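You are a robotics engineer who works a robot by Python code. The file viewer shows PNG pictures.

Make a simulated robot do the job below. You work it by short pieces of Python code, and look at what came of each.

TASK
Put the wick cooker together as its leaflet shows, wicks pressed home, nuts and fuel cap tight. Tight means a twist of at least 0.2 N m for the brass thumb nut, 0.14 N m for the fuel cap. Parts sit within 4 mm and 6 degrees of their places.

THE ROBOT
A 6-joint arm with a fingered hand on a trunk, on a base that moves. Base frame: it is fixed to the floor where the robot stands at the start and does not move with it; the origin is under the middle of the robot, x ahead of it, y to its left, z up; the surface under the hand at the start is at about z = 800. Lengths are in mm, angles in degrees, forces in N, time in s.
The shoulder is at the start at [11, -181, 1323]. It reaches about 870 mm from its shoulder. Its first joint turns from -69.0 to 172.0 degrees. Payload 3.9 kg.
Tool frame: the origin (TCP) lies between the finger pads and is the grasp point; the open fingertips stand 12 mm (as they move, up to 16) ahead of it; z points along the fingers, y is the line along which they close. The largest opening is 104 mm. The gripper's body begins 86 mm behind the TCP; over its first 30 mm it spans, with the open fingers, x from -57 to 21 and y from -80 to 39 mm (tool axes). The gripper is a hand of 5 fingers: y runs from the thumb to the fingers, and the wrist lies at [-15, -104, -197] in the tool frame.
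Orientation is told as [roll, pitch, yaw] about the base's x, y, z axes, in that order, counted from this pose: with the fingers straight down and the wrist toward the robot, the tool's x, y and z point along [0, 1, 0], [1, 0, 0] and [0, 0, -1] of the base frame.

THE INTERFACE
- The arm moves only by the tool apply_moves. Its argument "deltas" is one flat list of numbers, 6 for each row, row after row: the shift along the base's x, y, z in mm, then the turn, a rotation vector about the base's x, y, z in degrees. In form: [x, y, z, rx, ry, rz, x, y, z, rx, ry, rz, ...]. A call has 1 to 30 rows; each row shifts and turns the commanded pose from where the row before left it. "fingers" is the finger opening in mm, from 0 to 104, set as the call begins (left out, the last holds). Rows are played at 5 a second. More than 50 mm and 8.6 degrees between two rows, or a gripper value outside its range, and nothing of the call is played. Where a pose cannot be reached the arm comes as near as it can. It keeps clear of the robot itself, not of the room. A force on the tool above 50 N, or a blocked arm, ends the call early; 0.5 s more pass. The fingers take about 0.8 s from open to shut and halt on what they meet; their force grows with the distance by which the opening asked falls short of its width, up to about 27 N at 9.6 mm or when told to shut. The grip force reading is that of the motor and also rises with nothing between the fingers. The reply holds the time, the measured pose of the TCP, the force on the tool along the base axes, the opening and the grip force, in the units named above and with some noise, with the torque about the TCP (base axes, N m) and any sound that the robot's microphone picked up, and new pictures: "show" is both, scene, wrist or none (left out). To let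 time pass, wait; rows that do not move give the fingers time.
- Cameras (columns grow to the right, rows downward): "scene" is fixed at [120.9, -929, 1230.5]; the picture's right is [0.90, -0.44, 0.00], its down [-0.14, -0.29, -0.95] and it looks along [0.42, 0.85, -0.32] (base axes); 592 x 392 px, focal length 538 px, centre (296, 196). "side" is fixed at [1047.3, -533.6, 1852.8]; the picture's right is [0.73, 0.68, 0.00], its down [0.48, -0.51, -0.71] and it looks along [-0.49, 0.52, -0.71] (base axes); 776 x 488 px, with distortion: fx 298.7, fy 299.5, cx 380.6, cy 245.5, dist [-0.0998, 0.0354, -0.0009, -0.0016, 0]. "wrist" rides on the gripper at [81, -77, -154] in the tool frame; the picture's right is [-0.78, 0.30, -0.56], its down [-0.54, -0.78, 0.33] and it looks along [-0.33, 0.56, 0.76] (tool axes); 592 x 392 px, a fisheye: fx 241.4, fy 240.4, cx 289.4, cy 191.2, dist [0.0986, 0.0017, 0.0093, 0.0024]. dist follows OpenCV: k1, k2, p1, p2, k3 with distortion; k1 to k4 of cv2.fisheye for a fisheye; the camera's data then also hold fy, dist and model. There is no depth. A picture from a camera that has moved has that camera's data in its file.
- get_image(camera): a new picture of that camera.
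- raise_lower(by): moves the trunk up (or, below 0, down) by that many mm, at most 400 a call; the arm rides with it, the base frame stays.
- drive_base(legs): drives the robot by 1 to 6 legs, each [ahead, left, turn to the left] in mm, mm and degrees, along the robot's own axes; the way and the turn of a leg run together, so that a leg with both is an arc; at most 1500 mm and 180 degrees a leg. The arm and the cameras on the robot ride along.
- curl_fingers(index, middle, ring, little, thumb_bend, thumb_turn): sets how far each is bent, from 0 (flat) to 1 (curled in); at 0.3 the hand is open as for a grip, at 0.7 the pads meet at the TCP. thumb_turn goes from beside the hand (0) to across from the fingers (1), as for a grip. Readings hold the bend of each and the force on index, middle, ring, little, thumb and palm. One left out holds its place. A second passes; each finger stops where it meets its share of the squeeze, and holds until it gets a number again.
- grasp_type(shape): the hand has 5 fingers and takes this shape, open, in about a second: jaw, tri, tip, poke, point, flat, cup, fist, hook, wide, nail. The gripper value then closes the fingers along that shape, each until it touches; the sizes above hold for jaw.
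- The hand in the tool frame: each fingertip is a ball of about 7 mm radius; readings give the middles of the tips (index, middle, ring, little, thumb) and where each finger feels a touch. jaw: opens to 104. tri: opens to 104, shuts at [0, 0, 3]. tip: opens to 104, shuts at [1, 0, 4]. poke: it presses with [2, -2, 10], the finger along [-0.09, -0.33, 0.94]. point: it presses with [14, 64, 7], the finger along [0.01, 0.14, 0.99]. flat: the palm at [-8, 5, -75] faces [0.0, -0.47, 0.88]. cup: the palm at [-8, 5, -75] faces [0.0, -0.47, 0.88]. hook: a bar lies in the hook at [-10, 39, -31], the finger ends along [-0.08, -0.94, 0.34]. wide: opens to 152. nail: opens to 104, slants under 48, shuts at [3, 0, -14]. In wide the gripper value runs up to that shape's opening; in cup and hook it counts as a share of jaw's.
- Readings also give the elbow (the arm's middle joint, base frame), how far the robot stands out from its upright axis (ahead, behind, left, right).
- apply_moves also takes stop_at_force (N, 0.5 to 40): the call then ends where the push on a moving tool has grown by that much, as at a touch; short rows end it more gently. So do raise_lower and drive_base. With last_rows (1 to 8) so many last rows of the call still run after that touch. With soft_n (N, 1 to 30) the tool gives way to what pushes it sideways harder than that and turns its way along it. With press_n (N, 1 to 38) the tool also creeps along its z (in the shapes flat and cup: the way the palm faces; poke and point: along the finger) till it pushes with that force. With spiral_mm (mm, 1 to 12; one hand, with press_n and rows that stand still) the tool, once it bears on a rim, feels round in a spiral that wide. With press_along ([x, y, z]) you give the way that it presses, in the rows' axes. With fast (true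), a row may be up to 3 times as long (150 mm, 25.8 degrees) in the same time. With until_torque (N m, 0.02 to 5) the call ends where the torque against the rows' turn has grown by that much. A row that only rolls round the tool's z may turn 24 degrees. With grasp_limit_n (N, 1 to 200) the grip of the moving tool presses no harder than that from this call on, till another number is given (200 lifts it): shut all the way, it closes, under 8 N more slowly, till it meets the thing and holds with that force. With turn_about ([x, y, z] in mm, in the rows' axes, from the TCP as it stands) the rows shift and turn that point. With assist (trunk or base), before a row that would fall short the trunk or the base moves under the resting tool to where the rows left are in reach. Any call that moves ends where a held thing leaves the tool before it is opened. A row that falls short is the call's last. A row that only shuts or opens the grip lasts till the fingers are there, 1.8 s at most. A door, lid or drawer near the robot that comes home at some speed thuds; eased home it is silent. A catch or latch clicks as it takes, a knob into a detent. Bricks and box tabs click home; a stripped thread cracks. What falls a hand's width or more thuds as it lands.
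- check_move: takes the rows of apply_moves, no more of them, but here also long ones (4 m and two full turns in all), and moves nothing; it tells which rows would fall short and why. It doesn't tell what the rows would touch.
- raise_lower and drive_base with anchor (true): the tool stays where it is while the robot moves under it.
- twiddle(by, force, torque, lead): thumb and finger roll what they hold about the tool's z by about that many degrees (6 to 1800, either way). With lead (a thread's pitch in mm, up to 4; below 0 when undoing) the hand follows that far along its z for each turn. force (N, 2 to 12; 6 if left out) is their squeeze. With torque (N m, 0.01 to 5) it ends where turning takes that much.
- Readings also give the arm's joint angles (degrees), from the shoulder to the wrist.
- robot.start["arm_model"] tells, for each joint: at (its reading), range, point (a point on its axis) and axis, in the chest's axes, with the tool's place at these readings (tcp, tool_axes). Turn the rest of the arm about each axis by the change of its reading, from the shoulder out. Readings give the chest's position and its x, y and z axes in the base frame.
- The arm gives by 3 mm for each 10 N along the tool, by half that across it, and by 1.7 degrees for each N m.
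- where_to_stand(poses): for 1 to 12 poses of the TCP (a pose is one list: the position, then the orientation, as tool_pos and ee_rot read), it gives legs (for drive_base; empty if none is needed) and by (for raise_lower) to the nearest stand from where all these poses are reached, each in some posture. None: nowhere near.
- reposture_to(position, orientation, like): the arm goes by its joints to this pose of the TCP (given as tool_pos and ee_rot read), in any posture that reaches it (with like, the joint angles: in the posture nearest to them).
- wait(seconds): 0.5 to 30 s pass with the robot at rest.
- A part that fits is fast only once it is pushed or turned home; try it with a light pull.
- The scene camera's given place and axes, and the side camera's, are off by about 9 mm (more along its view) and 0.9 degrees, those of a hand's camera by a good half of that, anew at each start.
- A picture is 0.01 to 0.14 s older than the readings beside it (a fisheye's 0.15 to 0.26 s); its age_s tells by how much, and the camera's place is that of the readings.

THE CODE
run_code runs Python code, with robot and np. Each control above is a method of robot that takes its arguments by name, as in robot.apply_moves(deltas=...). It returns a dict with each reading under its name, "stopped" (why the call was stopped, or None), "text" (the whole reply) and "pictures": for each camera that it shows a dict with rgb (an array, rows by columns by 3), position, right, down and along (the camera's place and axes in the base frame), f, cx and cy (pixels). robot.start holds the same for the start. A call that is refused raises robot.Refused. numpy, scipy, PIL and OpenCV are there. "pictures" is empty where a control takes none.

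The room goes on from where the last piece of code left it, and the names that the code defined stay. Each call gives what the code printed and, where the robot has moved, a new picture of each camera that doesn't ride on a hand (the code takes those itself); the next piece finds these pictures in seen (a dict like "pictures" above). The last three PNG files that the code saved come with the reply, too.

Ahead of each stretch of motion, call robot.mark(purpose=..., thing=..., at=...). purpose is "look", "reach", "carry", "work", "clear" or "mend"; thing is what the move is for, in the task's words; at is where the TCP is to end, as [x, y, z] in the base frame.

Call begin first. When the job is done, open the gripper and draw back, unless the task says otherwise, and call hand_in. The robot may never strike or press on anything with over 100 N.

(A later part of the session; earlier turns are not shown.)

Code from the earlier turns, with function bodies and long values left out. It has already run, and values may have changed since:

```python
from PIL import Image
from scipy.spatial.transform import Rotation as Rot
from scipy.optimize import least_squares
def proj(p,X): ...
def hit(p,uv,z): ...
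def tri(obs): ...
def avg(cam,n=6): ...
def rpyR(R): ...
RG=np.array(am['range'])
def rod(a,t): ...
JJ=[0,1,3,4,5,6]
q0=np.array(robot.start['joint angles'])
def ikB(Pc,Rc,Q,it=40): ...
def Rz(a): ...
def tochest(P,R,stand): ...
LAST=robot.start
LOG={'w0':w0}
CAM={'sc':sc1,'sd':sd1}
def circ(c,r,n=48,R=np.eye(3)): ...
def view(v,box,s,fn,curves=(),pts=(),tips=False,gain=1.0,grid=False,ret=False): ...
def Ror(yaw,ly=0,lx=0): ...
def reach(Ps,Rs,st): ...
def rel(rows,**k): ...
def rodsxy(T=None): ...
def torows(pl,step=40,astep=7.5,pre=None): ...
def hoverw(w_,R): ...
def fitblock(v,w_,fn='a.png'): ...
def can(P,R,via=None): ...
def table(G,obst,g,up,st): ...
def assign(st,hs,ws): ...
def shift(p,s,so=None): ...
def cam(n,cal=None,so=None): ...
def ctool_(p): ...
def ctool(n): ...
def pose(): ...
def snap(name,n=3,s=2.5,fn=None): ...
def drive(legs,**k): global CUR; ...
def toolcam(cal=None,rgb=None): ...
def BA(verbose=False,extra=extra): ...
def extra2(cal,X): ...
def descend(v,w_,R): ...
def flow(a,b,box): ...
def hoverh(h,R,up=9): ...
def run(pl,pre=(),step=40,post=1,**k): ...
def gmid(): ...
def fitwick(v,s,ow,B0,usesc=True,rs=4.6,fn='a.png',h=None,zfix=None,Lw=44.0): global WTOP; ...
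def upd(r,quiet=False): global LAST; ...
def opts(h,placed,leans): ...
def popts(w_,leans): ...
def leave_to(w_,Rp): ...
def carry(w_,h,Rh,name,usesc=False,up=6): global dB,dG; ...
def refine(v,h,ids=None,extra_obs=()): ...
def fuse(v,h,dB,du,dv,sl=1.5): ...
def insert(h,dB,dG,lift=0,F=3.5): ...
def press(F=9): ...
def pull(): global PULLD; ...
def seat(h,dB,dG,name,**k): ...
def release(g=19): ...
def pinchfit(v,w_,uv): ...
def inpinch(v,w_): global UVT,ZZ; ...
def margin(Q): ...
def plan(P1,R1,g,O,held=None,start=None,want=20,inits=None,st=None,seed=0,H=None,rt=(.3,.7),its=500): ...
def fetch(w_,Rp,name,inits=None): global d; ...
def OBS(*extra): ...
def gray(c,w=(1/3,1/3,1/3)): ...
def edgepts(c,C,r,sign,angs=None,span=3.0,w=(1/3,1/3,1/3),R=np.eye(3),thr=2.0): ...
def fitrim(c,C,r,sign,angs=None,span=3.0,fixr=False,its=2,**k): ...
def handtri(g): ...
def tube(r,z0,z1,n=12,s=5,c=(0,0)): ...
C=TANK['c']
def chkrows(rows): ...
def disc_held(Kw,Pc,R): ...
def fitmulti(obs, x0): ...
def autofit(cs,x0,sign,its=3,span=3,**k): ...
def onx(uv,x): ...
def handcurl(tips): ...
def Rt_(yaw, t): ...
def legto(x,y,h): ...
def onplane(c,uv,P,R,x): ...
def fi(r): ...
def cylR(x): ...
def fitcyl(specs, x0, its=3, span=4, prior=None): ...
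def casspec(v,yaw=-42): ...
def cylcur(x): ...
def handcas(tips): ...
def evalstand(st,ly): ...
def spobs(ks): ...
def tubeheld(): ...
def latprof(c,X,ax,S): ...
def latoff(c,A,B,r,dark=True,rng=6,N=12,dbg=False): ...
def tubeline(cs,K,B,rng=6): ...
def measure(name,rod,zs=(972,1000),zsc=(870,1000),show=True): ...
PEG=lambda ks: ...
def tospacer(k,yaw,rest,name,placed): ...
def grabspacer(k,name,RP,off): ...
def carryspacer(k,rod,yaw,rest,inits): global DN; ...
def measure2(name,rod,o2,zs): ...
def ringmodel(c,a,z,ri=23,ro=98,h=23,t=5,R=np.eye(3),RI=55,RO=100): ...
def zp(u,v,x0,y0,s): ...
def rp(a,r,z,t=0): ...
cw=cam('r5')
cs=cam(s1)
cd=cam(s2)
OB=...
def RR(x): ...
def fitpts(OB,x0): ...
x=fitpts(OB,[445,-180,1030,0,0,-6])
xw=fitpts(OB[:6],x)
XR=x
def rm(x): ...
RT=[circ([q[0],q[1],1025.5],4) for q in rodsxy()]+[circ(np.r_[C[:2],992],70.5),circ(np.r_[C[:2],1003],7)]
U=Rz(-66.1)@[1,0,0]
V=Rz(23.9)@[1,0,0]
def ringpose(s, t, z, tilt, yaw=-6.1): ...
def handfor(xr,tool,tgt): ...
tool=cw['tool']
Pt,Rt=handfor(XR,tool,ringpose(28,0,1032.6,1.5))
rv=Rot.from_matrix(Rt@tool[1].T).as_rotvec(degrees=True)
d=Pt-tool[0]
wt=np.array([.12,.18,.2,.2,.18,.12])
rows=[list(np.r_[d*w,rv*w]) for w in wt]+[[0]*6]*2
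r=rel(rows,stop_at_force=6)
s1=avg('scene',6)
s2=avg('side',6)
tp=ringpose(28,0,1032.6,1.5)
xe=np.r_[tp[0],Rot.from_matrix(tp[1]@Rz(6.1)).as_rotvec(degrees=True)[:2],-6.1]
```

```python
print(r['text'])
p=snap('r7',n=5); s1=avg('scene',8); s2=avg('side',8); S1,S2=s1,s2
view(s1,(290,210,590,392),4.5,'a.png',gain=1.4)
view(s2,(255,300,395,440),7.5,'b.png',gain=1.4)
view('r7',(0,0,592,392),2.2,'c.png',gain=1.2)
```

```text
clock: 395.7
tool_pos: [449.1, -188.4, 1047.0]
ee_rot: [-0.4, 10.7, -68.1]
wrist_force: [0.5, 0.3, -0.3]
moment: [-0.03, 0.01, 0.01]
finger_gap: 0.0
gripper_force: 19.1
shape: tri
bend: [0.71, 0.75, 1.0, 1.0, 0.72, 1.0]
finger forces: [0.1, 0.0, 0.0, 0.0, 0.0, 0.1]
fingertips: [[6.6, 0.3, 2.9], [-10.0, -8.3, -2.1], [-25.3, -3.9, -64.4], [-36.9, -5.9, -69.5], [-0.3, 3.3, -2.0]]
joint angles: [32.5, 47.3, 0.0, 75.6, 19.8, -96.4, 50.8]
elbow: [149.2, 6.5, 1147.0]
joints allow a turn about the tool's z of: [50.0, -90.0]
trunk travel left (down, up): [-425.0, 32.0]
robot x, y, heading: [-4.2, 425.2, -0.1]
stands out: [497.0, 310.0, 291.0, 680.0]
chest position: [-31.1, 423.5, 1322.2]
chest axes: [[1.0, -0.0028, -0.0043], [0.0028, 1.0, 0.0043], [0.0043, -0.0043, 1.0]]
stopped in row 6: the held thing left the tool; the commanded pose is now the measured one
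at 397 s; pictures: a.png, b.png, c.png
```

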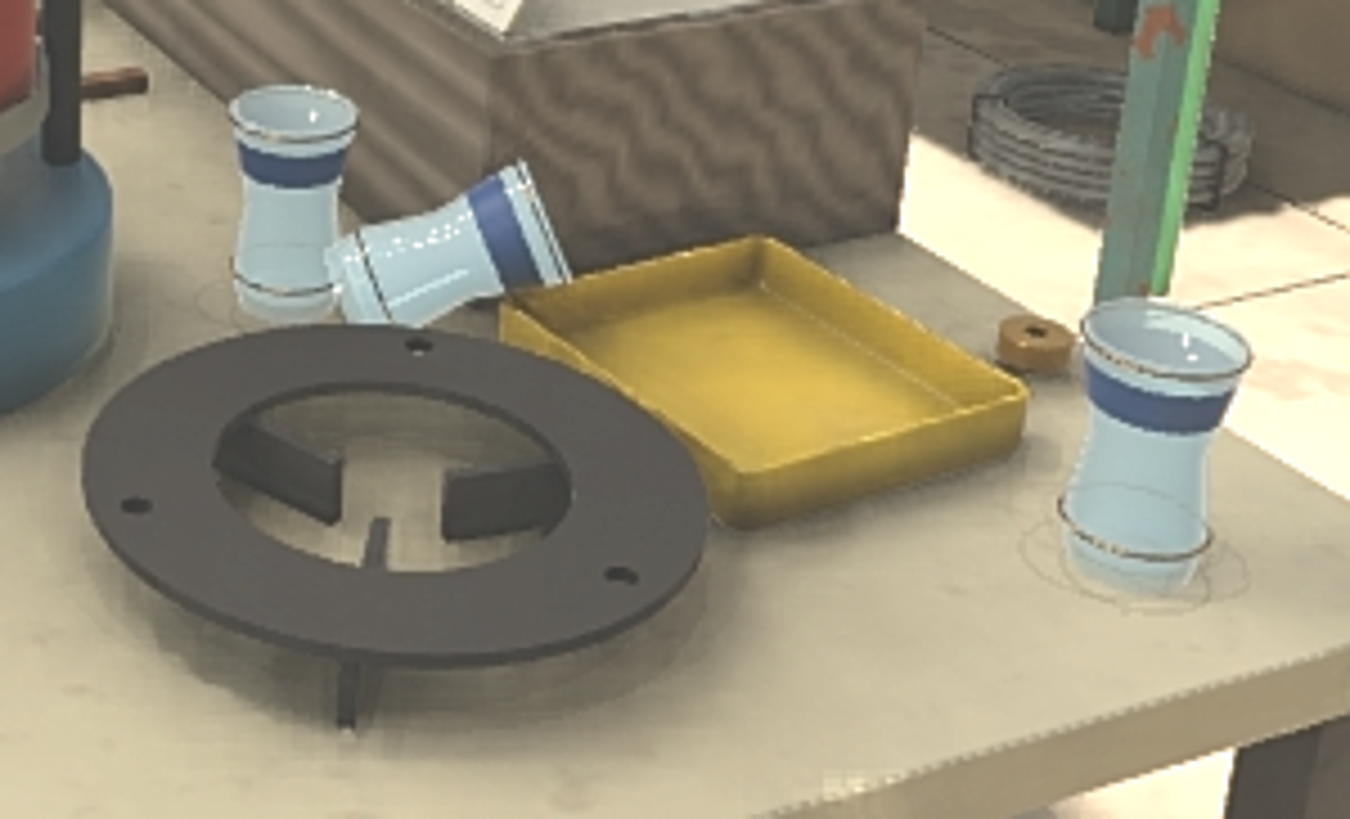

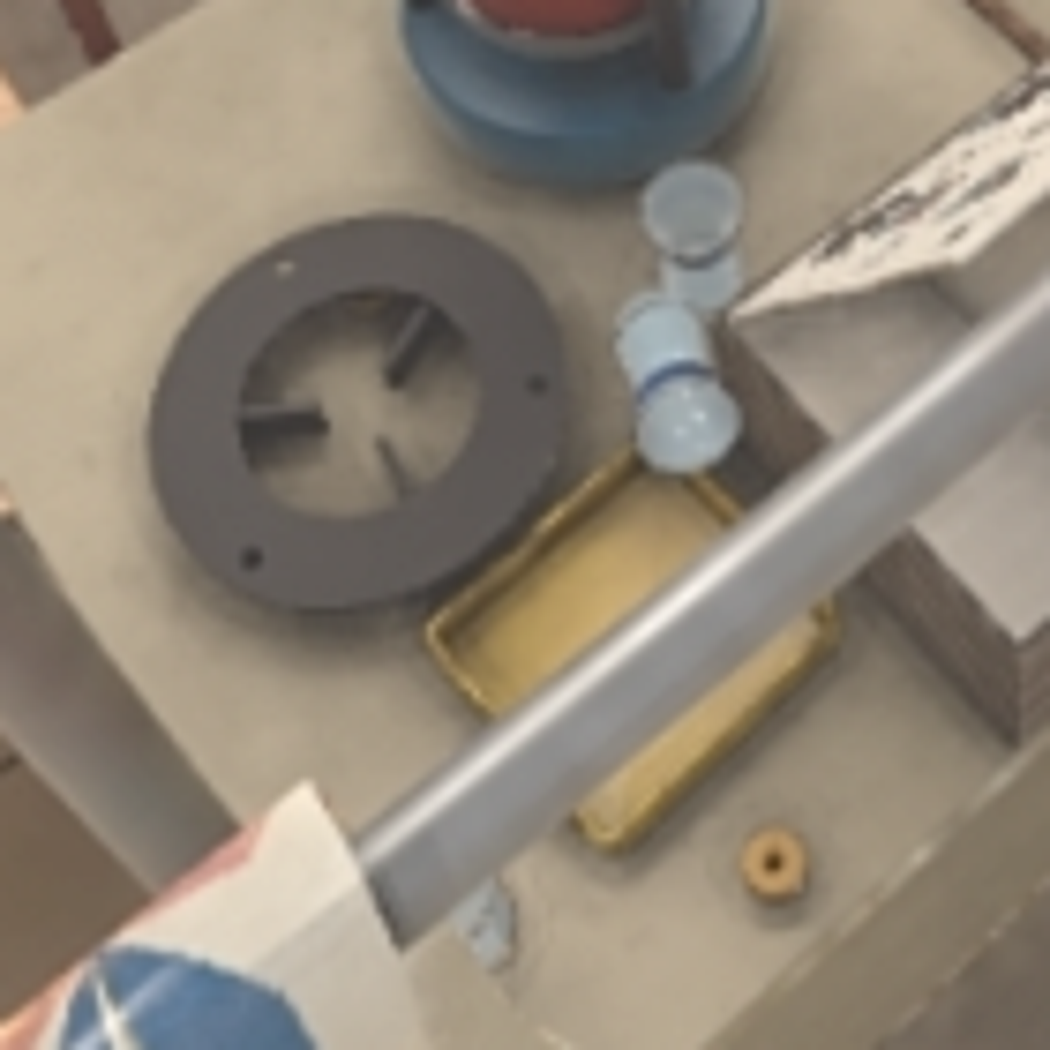

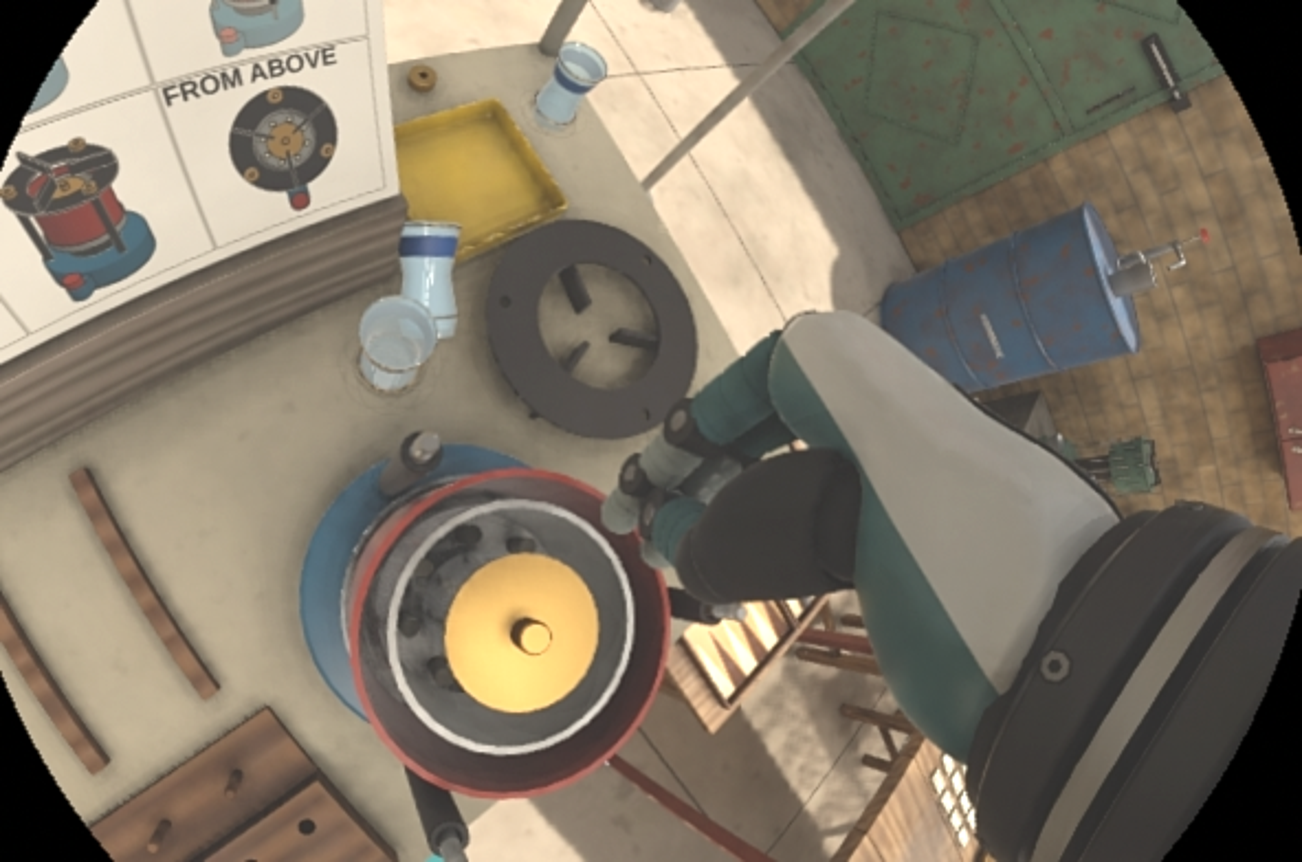

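```python
cw=cam('r7'); cs=cam(S1); cd=cam(S2)
zs=lambda u,v:zp(u,v,290,210,4.5); zd=lambda u,v:zp(u,v,255,300,7.5); zw=lambda u,v:zp(u,v,0,0,2.2)
def T(name,*o):
    X,res=tri(list(o)); print(name,X.round(1),np.round(res,1).tolist()); return X
H1=T('hole1',(cs,zs(135,505)),(cd,zd(286,266)),(cw,zw(647,413)))
H2=T('hole2',(cs,zs(418,344)),(cd,zd(538,384)),(cw,zw(505,301)))
H3=T('hole3',(cs,zs(620,574)),(cd,zd(251,557)),(cw,zw(649,259)))
m=(H1+H2+H3)/3; print(m,[np.degrees(np.arctan2(*(h-m)[1::-1])).round(1) for h in (H1,H2,H3)],[np.linalg.norm(h-m).round(1) for h in (H1,H2,H3)])
print('nut1 edge',hit(cd,zd(368,303),813))
for nm,o in (('trayNear',((cs,zs(742,474)),(cd,zd(430,632)),(cw,zw(568,203)))),('trayRight',((cs,zs(1025,387)),(cd,zd(603,845)),(cw,zw(497,100)))),('trayFar',((cs,zs(760,236)),(cd,zd(836,618))))): T(nm,*o)
print('trayLeft',hit(cs,zs(503,297),826))
T('glass mouth',(cs,zs(545,222)),(cd,zd(688,428)),(cw,zw(433,224)))
T('glass foot',(cs,zs(345,290)),(cw,zw(430,335)))
T('glass2 top',(cs,zs(294,110)),(cd,zd(693,207)),(cw,zw(397,333)))
T('glass3 top',(cs,zs(1167,335)),(cw,zw(581,64)))
T('nut2',(cs,zs(1035,331)),(cd,zd(773,862)),(cw,zw(424,75)))
for u in ((0,135),(210,0),(0,478),(235,838)): print('edge',hit(cd,zd(*u),801).round(0))
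for u in ((790,812),(1349,645),(1349,495),(900,232)): print('edge s',hit(cs,zs(*u),801).round(0))
print('stand corner',hit(cs,zs(495,305),801),hit(cs,zs(898,232),801))
view(cd if False else S2,(280,310,340,385),13,'a.png',gain=2.0)
view('r7',(150,70,330,210),6,'b.png',gain=1.6)
view(S1,(335,225,435,300),11,'c.png',gain=1.2)
```

```text
hole1 [ 435.6 -349.7  829.5] [[0.7, 0.2], [-0.5, -0.4], [-1.0, -0.1]]
hole2 [ 576.8 -302.1  829.7] [[0.1, 0.3], [-0.1, -0.2], [-0.2, -0.3]]
hole3 [ 546.3 -449.   830.1] [[0.3, 0.1], [-0.3, -0.3], [-0.6, -0.1]]
[ 519.6 -367.   829.8] [np.float64(168.4), np.float64(48.6), np.float64(-71.9)] [np.float64(85.7), np.float64(86.4), np.float64(86.3)]
nut1 edge [ 475.2 -330.   813. ]
trayNear [ 629.  -412.7  822.9] [[0.7, -0.1], [-0.4, -0.3], [-0.8, 0.2]]
trayRight [ 753.  -417.   823.8] [[0.4, 1.3], [-0.0, -0.8], [-0.3, -1.0]]
trayFar [ 757.8 -281.3  824.3] [[0.6, 0.3], [0.1, -0.4]]
trayLeft [ 631.6 -279.5  826. ]
glass mouth [ 652.1 -275.9  851.2] [[0.0, -0.1], [-1.0, 0.0], [-2.1, -0.3]]
glass foot [ 586.  -239.5  820.7] [[-0.9, 0.2], [-0.1, -0.9]]
glass2 top [ 585.1 -202.7  881.1] [[-0.4, 0.4], [0.1, -0.2], [0.0, -0.8]]
glass3 top [ 732.6 -479.1  878.7] [[-1.5, 1.2], [0.2, -1.3]]
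nut2 [ 808.5 -372.5  813.2] [[-0.1, 0.3], [-0.3, -0.1], [-0.5, -0.5]]
edge [ 246. -407.  801.]
edge [ 255. -276.  801.]
edge [ 414. -509.  801.]
edge [ 631. -525.  801.]
edge s [ 543. -527.  801.]
edge s [ 752. -545.  801.]
edge s [ 831. -488.  801.]
edge s [ 850. -267.  801.]
stand corner [ 656.2 -244.6  801. ] [ 848.9 -266.6  801. ]
at 397 s; pictures: a.png, b.png, c.png
```

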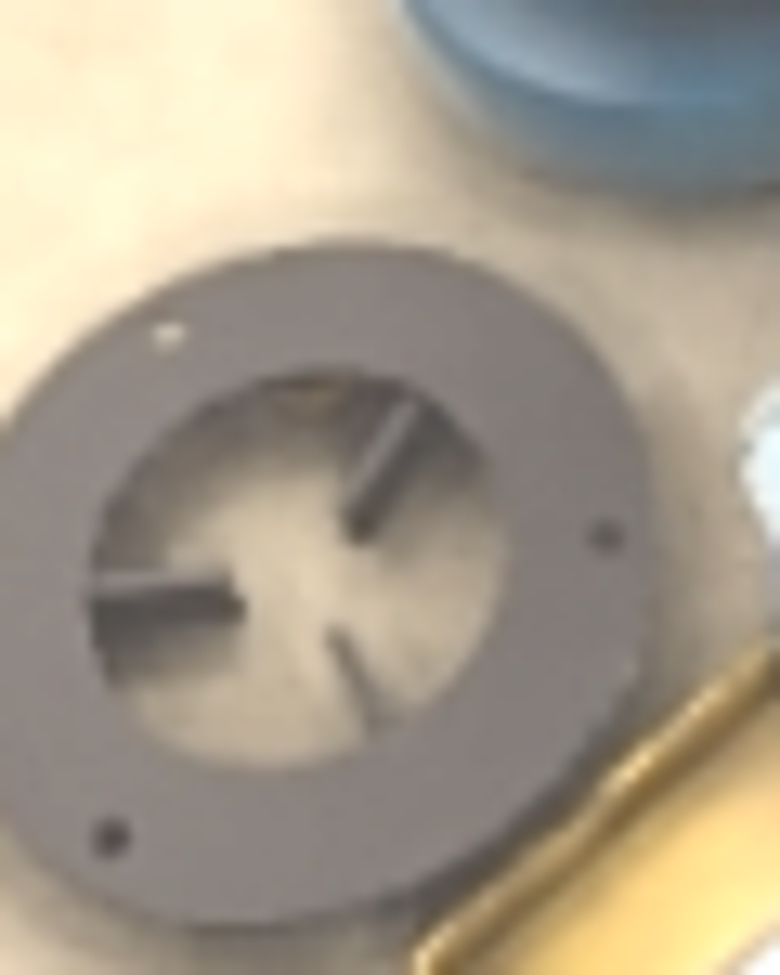

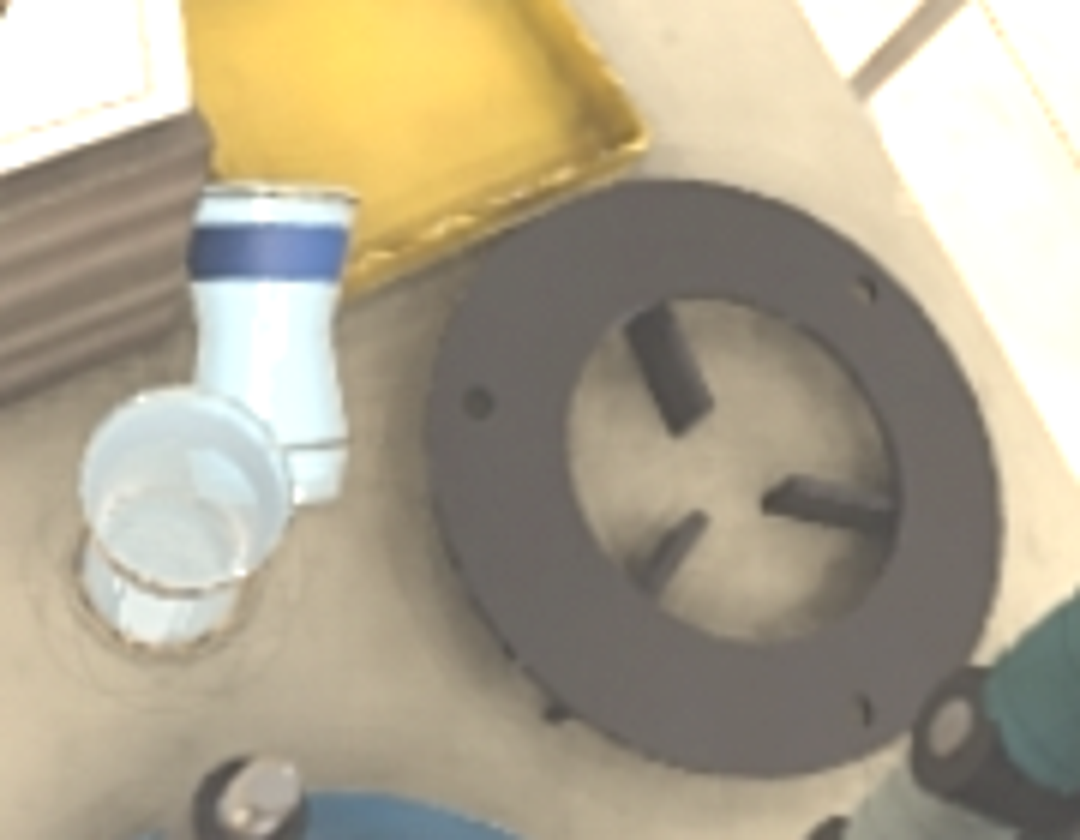

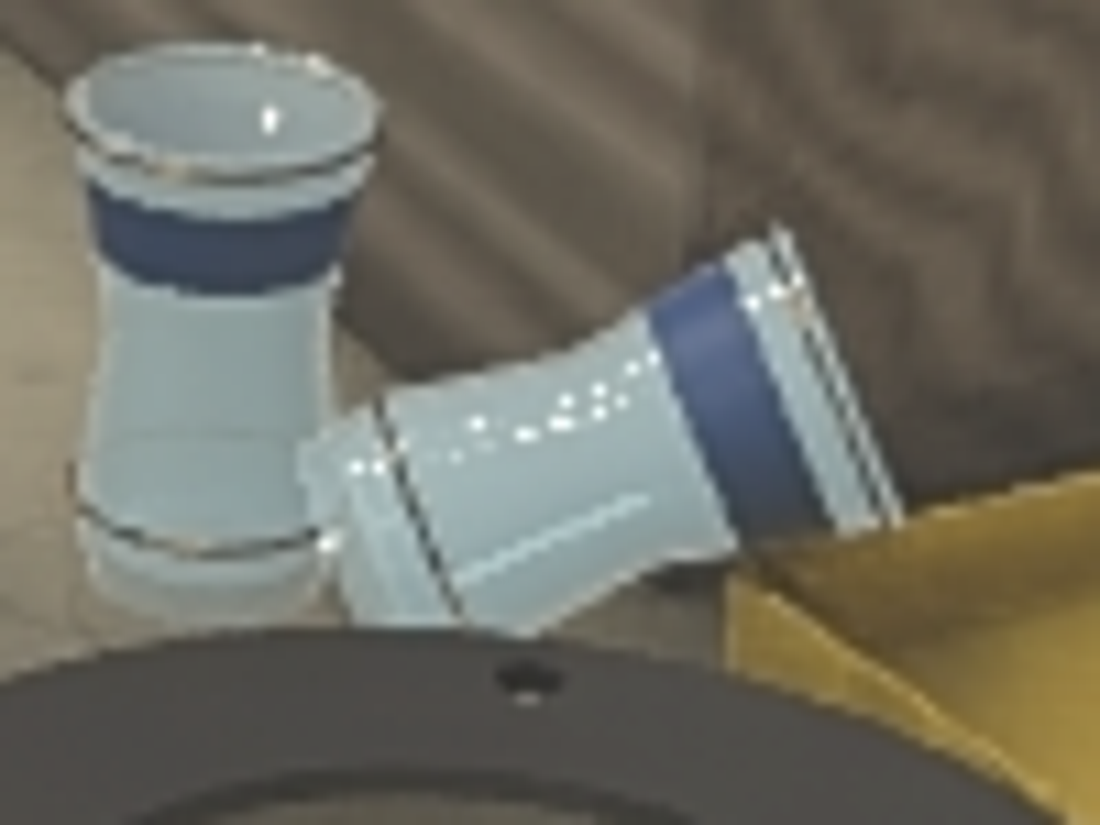

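```python
print(robot.start['pictures'].keys(), CAM.keys(), list(LOG.keys()))
st_sc=robot.start['pictures']['scene']
view('sc' if 'sc' in CAM else st_sc,(290,210,590,392),4.5,'a.png',gain=1.2)
view('r5',(140,20,300,230),5,'b.png',gain=1.0)
view('sd' if 'sd' in CAM else robot.start['pictures']['side'],(255,300,395,440),7.5,'c.png',gain=1.4)
```

```text
dict_keys(['scene', 'wrist', 'side']) dict_keys(['sc', 'sd']) ['w0', 'w1', 'w1b', 'w2', 'w3', 'w4', 'w5', 'w6', 'w7', 'w8', 'w9', 'k1', 'k2', 'k3', 'k4', 'k5', 'k6', 'k7', 'k8', 'k9', 'k10', 'k11', 'k12', 'm1', 'm2', 'm3', 'm4', 'm5', 'm6', 'm7', 'n1', 'n2', 'n3', 'n4', 'n5', 'n6', 'p1', 'p2', 'p3', 'q1', 'q2', 'q3', 'r1', 'r2', 'r3', 's1', 's2', 's3', 's4', 't1', 't2', 't3', 't4', 't5', 'u1', 'u1b', 'u2', 'u3', 'u4', 'v1', 'v2', 'v3', 'v4', 'x1', 'x2', 'x3', 'x4', 'x5', 'x6', 'y1', 'y2', 'y3', 'y4', 'y5', 'y6', 'y7', 'y8', 'y9', 'y10', 'y11', 'y12', 'y13', 'z1', 'z2', 'z3', 'z4', 'z4b', 'z5', 'z6', 'z7', 'z8', 'z9', 'z10', 'z11', 'z12', 'z12b', 'z13', 'z14', 'z15', 'r0', 'r4', 'r5', 'r6', 'r7']
at 397 s; pictures: a.png, b.png, c.png
```

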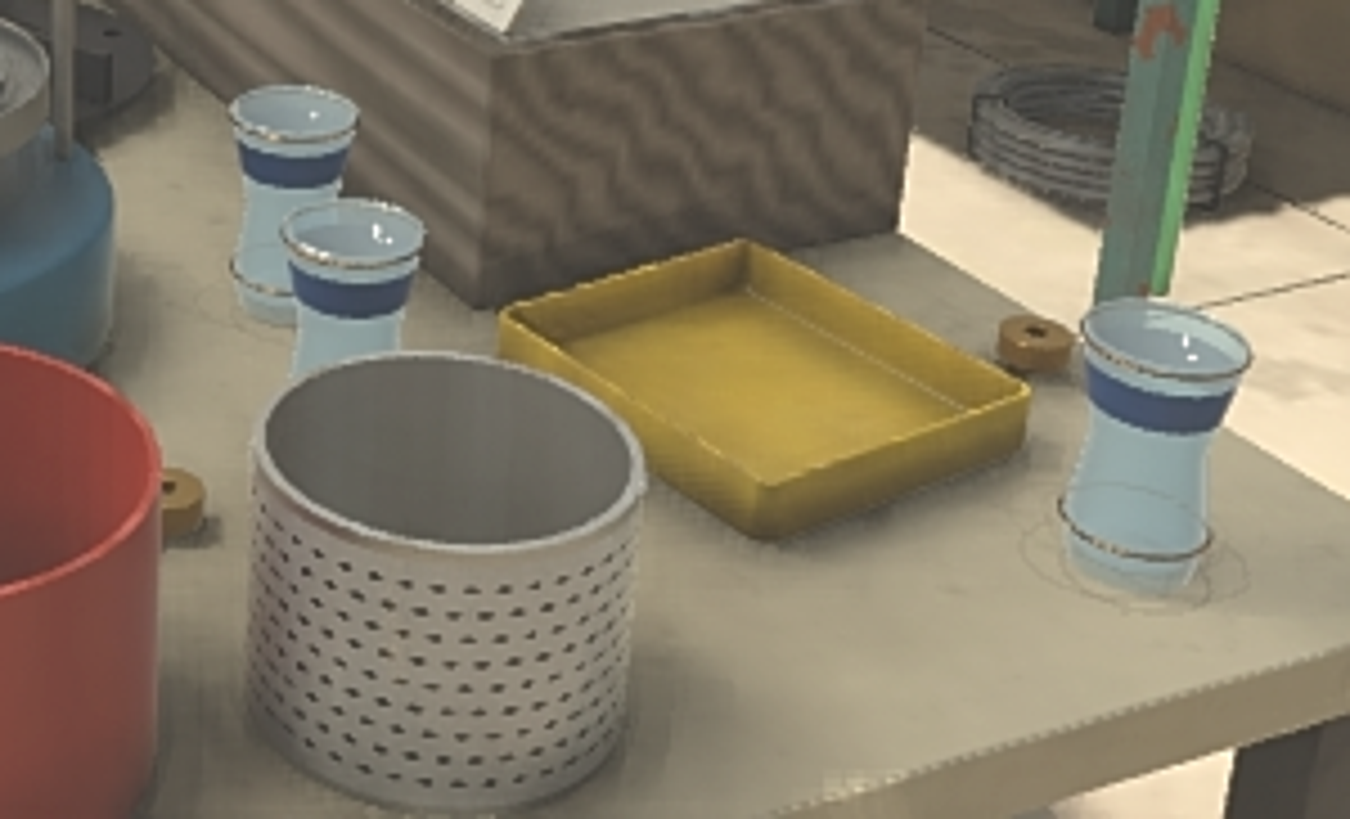

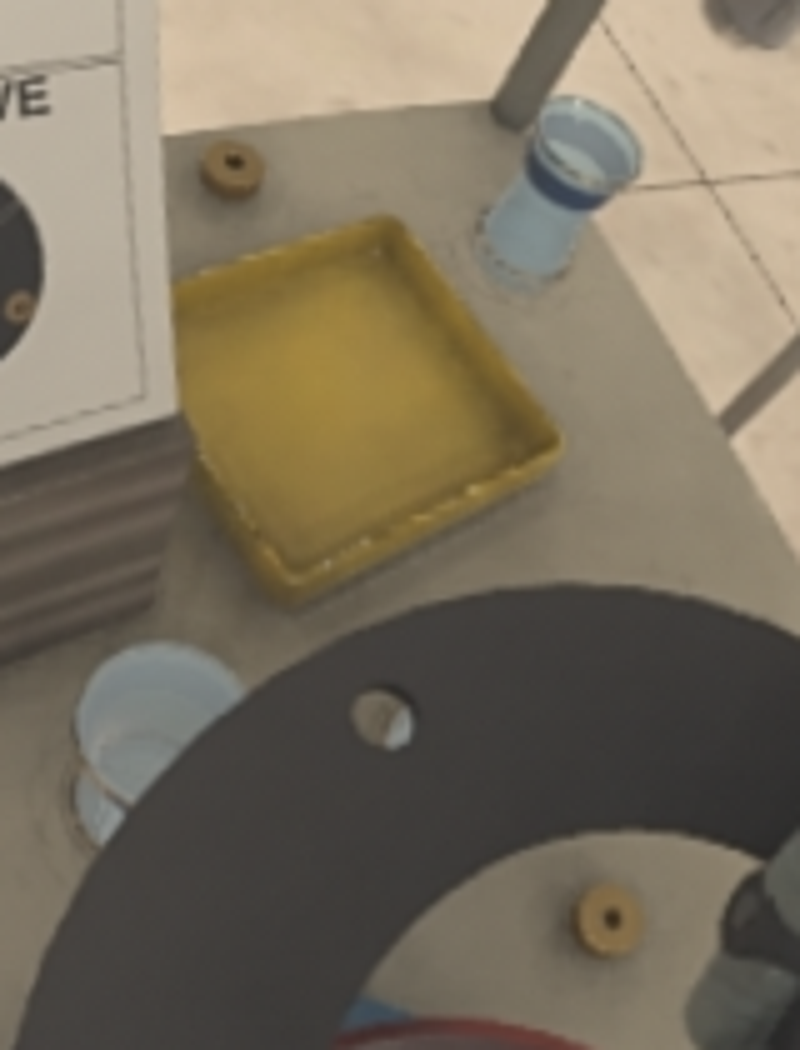

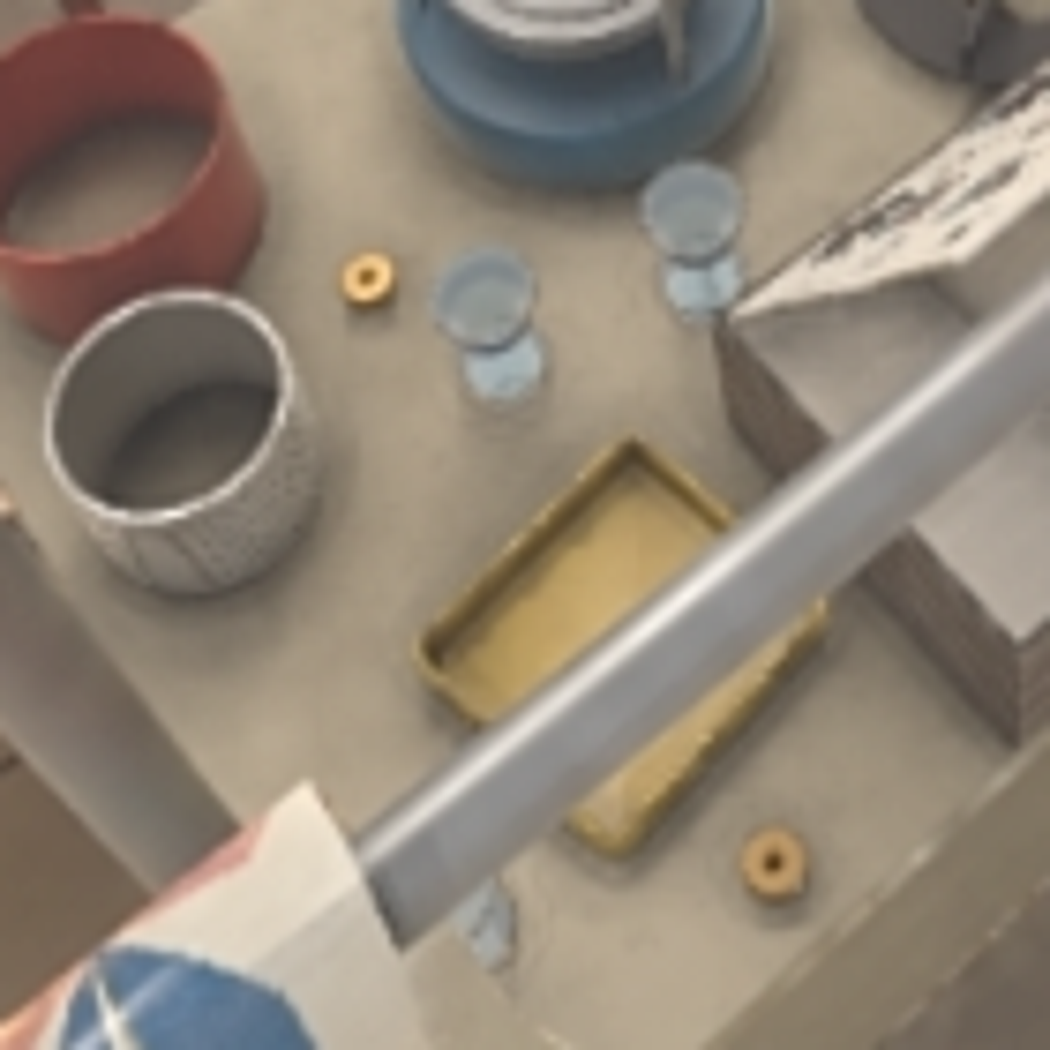

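```python
G0=T('glass orig top',(cam('sc'),zs(352,233)),(cam('sd'),zd(486,297)))
G0f=hit(cam('sd'),zd(503,366),803); print(G0f)
print(T('nut1 orig',(cam('sc'),zs(168,487)),(cam('sd'),zd(368,277))))
ims=[view(n,(240,120,400,340),3,None,gain=1.8,tips=True,ret=True) for n in ('r0','r5','r3')]
W=Image.new('RGB',(480*3,660)); [W.paste(im,(480*i,0)) for i,im in enumerate(ims)]; W.save('a.png')
for n in ('r0','r5','r3'): print(n,LOG[n]['tips'])
view(S1,(235,70,335,170),9,'b.png',gain=1.5)
```

```text
glass orig top [ 547.8 -301.   878.7] [[0.6, 0.4], [0.0, -0.4]]
[ 545.5 -302.4  803. ]
nut1 orig [ 463.5 -321.   813. ] [[0.0, 0.0], [0.0, -0.1]]
[ 463.5 -321.   813. ]
r0 [[0.2, 21.0, 3.7], [-8.9, -4.5, -46.8], [-24.7, -7.0, -55.0], [-34.9, -8.4, -62.2], [0.9, -21.6, 3.2]]
r5 [[7.0, 5.2, 0.7], [-9.6, 5.4, 0.2], [-25.3, -3.9, -64.4], [-36.9, -5.9, -69.5], [0.1, -4.9, -0.5]]
r3 [[9.3, 40.8, 3.9], [-8.9, 41.5, 4.3], [-25.4, -6.8, -60.1], [-36.1, -7.5, -65.7], [0.1, -47.5, 3.9]]
at 397 s; pictures: a.png, b.png
```

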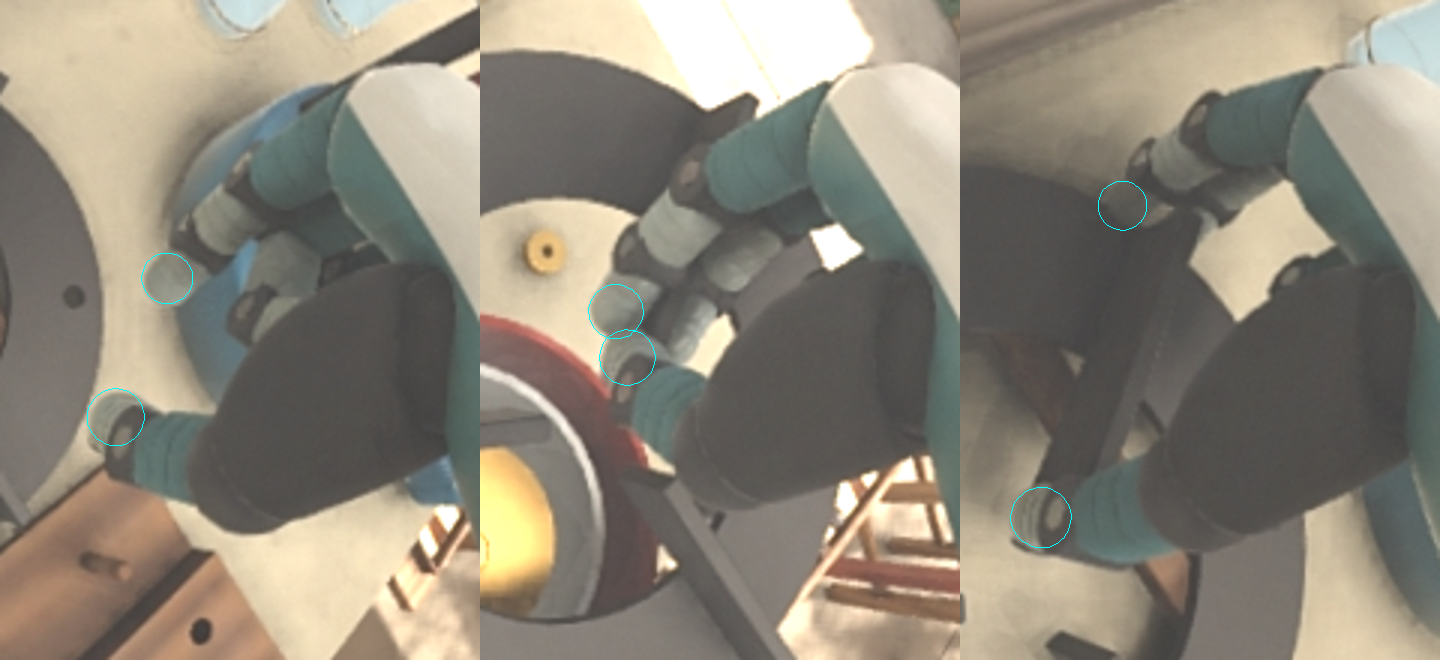

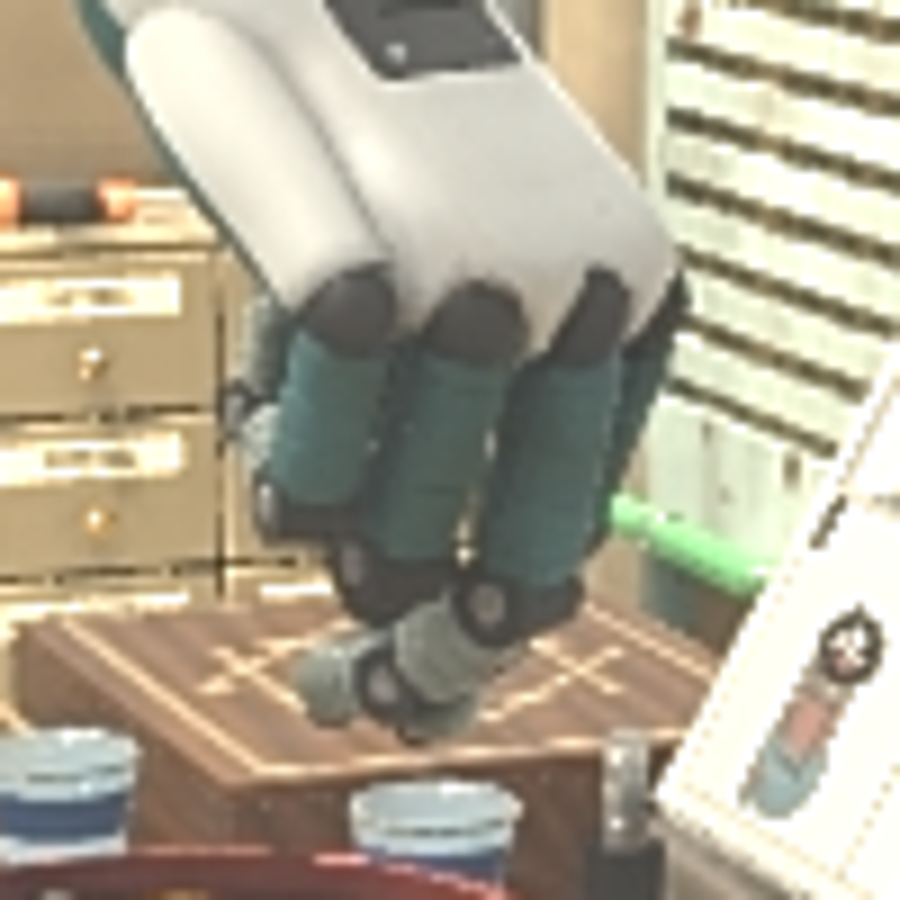

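```python
for n,i,pts,xx in (('r0',0,dict(DIP=(180,228),PIP=(238,172),IP=(123,437)),(8,11,9)),('r5',1,dict(DIP=(624,247),PIP=(688,172),IP=(624,395)),(14,16,9)),('r3',2,dict(DIP=(1139,160),PIP=(1197,115),IP=(1056,518)),(16,17,9))):
    c=cam(n); P,R=c['tool']
    print(n,[(k,onplane(c,zp(u-480*i,v,240,120,3),P,R,x_).tolist()) for (k,(u,v)),x_ in zip(pts.items(),xx)],LOG[n]['tips'][0],LOG[n]['tips'][4])
c=cam('r7'); P,R=c['tool']
print([onplane(cs,zp(*u,235,70,9),P,R,-17) for u in ((378,688),(487,605),(595,300))])
print(onplane(cs,zp(648,378,195,95,7),*cam('r5')['tool'],-17),onplane(cs,zp(718,290,195,95,7),*cam('r5')['tool'],-17))
print(q0, RG, JJ)
```

```text
r0 [('DIP', [8.0, 28.4, -8.7]), ('PIP', [11.0, 33.5, -33.8]), ('IP', [9.0, -32.9, -18.8])] [0.2, 21.0, 3.7] [0.9, -21.6, 3.2]
r5 [('DIP', [14.0, 19.5, -4.8]), ('PIP', [16.0, 32.3, -28.6]), ('IP', [9.0, -23.3, -21.4])] [7.0, 5.2, 0.7] [0.1, -4.9, -0.5]
r3 [('DIP', [16.0, 46.1, -10.1]), ('PIP', [17.0, 47.5, -35.2]), ('IP', [9.0, -51.0, -19.5])] [9.3, 40.8, 3.9] [0.1, -47.5, 3.9]
[array([-17. ,   8.5,  -8.8]), array([-17. ,  29.5, -30.9]), array([-17. ,  42.3, -86.5])]
[-17.   20.2  -6.5] [-17.   37.3 -30. ]
[  20.1   26.6    0.   120.4   25.6 -100.3   13.1] [[ -66.  170.]
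 [ -23.  147.]
 [   0.    0.]
 [   2.  144.]
 [-164.  164.]
 [-115.  115.]
 [-172.  172.]] [0, 1, 3, 4, 5, 6]
at 397 s; pictures: none, as the robot has not moved
```

```python
for z in (720,760,800):
    print(z,[hit(cd,np.array(u)/2,z).round(0)[:2].tolist() for u in ((497,490),(262,602),(370,335))])
for z in (450,550):
    print('stool',z,[hit(cd,np.array(u)/2,z).round(0)[:2].tolist() for u in ((500,602),(310,710),(365,840))])
print('leg foot',hit(cd,np.array((538,612))/2,0).round(0))
def Rh(psi,g):
    for s in (1,-1):
        R=Ror(psi,0,s*g)
        if g==0 or np.sign(R[:,2]@(Rz(psi)@[1,0,0]))==np.sign(g): return R
RCU=np.array([519.6,-367,827.3])
def flip_path(psi1=-72,psi2=-5,piv2=(404,-394),gend=56):
    u1=Rz(psi1)@[1,0,0]; u2=Rz(psi2)@[1,0,0]; W=[]
    piv1=np.r_[RCU[:2]-u1[:2]*97,801]
    for th in np.linspace(0,90,13):
        t=np.radians(th); sl=95*min(1,th/70)
        P=piv1+u1*(sl+171*np.cos(t)-26*np.sin(t))+[0,0,171*np.sin(t)+26*np.cos(t)]
        al=np.hypot(35*(1-th/90),th) if th<90 else 90
        W.append((P,Rh(psi1,-(90-max(35,al)))))
    Pv=W[-1][0]; P2=np.r_[piv2,801+174]
    for l in np.linspace(0,1,9)[1:]:
        W.append((Pv*(1-l)+P2*l+[0,0,22*np.sin(np.pi*l)**.6 if l<1 else 0],Rh(psi1*(1-l)+psi2*l,0)))
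    for th in np.linspace(90,0,13)[1:]:
        t=np.radians(th); P=np.r_[piv2,801]-u2*174*np.cos(t)+[0,0,174*np.sin(t)+2.5*np.cos(t)]
        al=max(90-gend,np.hypot((90-gend)*(1-th/90),th)); W.append((P,Rh(psi2,90-al)))
    return W
def track(W,st,Q0=None):
    out=[]; Q=None if Q0 is None else np.array([Q0],float)
    for P,R in W:
        if Q is None: m,Q=reach([P],[R],st); e=[0 if m[0]>-50 else 9]
        else:
            Pc,Rc=tochest(P,R,st); Q,e=ikB(np.array([Pc]),np.array([Rc]),Q,it=25)
        out.append(np.r_[Q[0],margin(Q)[0] if e[0]<1 else -99])
    return np.array(out)
W=flip_path(); res=[]
for x in (-200,-140,-80,-20):
  for y in (-60,0,60,120,180):
    for dz in (0,-80,-160):
        o=track(W,(x,y,0,dz)); res.append((o[:,7].min(),np.abs(o[:,5]).min(),np.abs(np.diff(o[:,4])).max(),x,y,dz))
for r_ in sorted(res,key=lambda r:-min(r[0],r[1]))[:15]: print(np.round(r_).astype(int))
```

```text
720 [[-240.0, -184.0], [-317.0, -766.0], [-1357.0, -101.0]]
760 [[-195.0, -196.0], [-269.0, -758.0], [-1272.0, -116.0]]
800 [[-149.0, -208.0], [-221.0, -749.0], [-1187.0, -131.0]]
stool 450 [[-136.0, -328.0], [-195.0, -840.0], [202.0, -863.0]]
stool 550 [[-52.0, -342.0], [-106.0, -817.0], [262.0, -839.0]]
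leg foot [-374. -188.    0.]
[ -99    8   83 -200  -60    0]
[ -99   10  116 -200  -60  -80]
[ -99   19   42 -200  -60 -160]
[ -99    4   84 -200    0    0]
[ -99   15   64 -200    0  -80]
[ -99   26   35 -200    0 -160]
[ -99    1  123 -200   60    0]
[ -99   11   85 -200   60  -80]
[ -99   19   47 -200   60 -160]
[ -99    7   60 -200  120    0]
[ -99    1  104 -200  120  -80]
[ -99    9   54 -200  120 -160]
[ -99    3   71 -200  180    0]
[ -99    4   68 -200  180  -80]
[ -99    1   88 -200  180 -160]
at 397 s; pictures: none, as the robot has not moved
```

```python
np.set_printoptions(linewidth=200)
o=track(W,(-80,60,0,-80))
for (P,R),q in zip(W,o): print(P.round(0),np.round(q).astype(int))
view('z15',(80,280,280,392),6,'a.png',gain=1)
view(S2,(130,270,300,440),6,'b.png',gain=1.2)
view('x4',(200,280,450,392),5,'c.png',gain=1)
```

```text
[ 542. -437.  827.] [ 72  24   0   2  16 -90  31 -99]
[ 544. -442.  849.] [  63   24    0   22   19 -102   33  -99]
[ 545. -445.  870.] [ 75  24   0   2  13 -94  29 -99]
[ 545. -445.  890.] [  66   25    0   22   17 -105   32  -99]
[ 544. -442.  909.] [ 78  24   0   2  11 -94  31 -99]
[ 542. -437.  926.] [  70   24    0   22   13 -101   37  -99]
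[ 540. -430.  940.] [ 81  23   0   2   6 -87  39 -99]
[ 537. -422.  952.] [ 72  23   0  22   6 -94  45 -99]
[ 534. -412.  962.] [ 83  21   0   2  -3 -80  49 -99]
[ 531. -401.  969.] [ 81  19   0   5  -9 -77  55 -99]
[ 525. -383.  973.] [ 62  17   0  43 -11 -93  56  22]
[ 518. -362.  974.] [ 54  13   0  56 -18 -96  58  19]
[ 511. -340.  972.] [ 48   9   0  64 -27 -95  59  20]
[ 498. -347.  985.] [ 45  12   0  74 -22 -97  50  18]
[ 484. -354.  991.] [ 41  15   0  81 -15 -97  42  18]
[ 471. -360.  994.] [ 38  19   0  88  -7 -97  36  18]
[ 457. -367.  996.] [ 34  24   0  94   2 -97  31  18]
[ 444. -374.  995.] [ 30  30   0  99  13 -95  28  20]
[ 431. -381.  992.] [ 25  37   0 102  24 -92  25  23]
[ 417. -387.  987.] [ 20  45   0 105  35 -86  22  27]
[ 404. -394.  975.] [ 14  53   0 105  46 -78  17  19]
[ 381. -392.  974.] [-15  80   0 114  46 -44  44 -99]
[ 359. -390.  970.] [-32  92   0 118  30 -25  65 -99]
[ 338. -388.  963.] [-34  79   0 127  34 -25  45 -99]
[ 317. -386.  953.] [-43  75   0 112 -33 -18 105 -99]
[ 298. -385.  941.] [-57  95   0 110 -73 -45 163 -99]
[ 281. -383.  926.] [-46  71   0 105 -86 -33 155 -99]
[ 266. -382.  909.] [-58  81   0 102 -86 -57 164 -99]
[ 254. -381.  890.] [-60  76   0  96 -94 -59 170  -4]
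[ 244. -380.  870.] [ -51   64    0   91 -109  -54  172  -99]
[ 237. -379.  848.] [ -48   59    0   88 -116  -52  172  -99]
[ 232. -379.  826.] [ -44   54    0   84 -123  -50  172  -99]
[ 231. -379.  804.] [ -40   50    0   80 -130  -50  172  -99]
at 397 s; pictures: a.png, b.png, c.png
```

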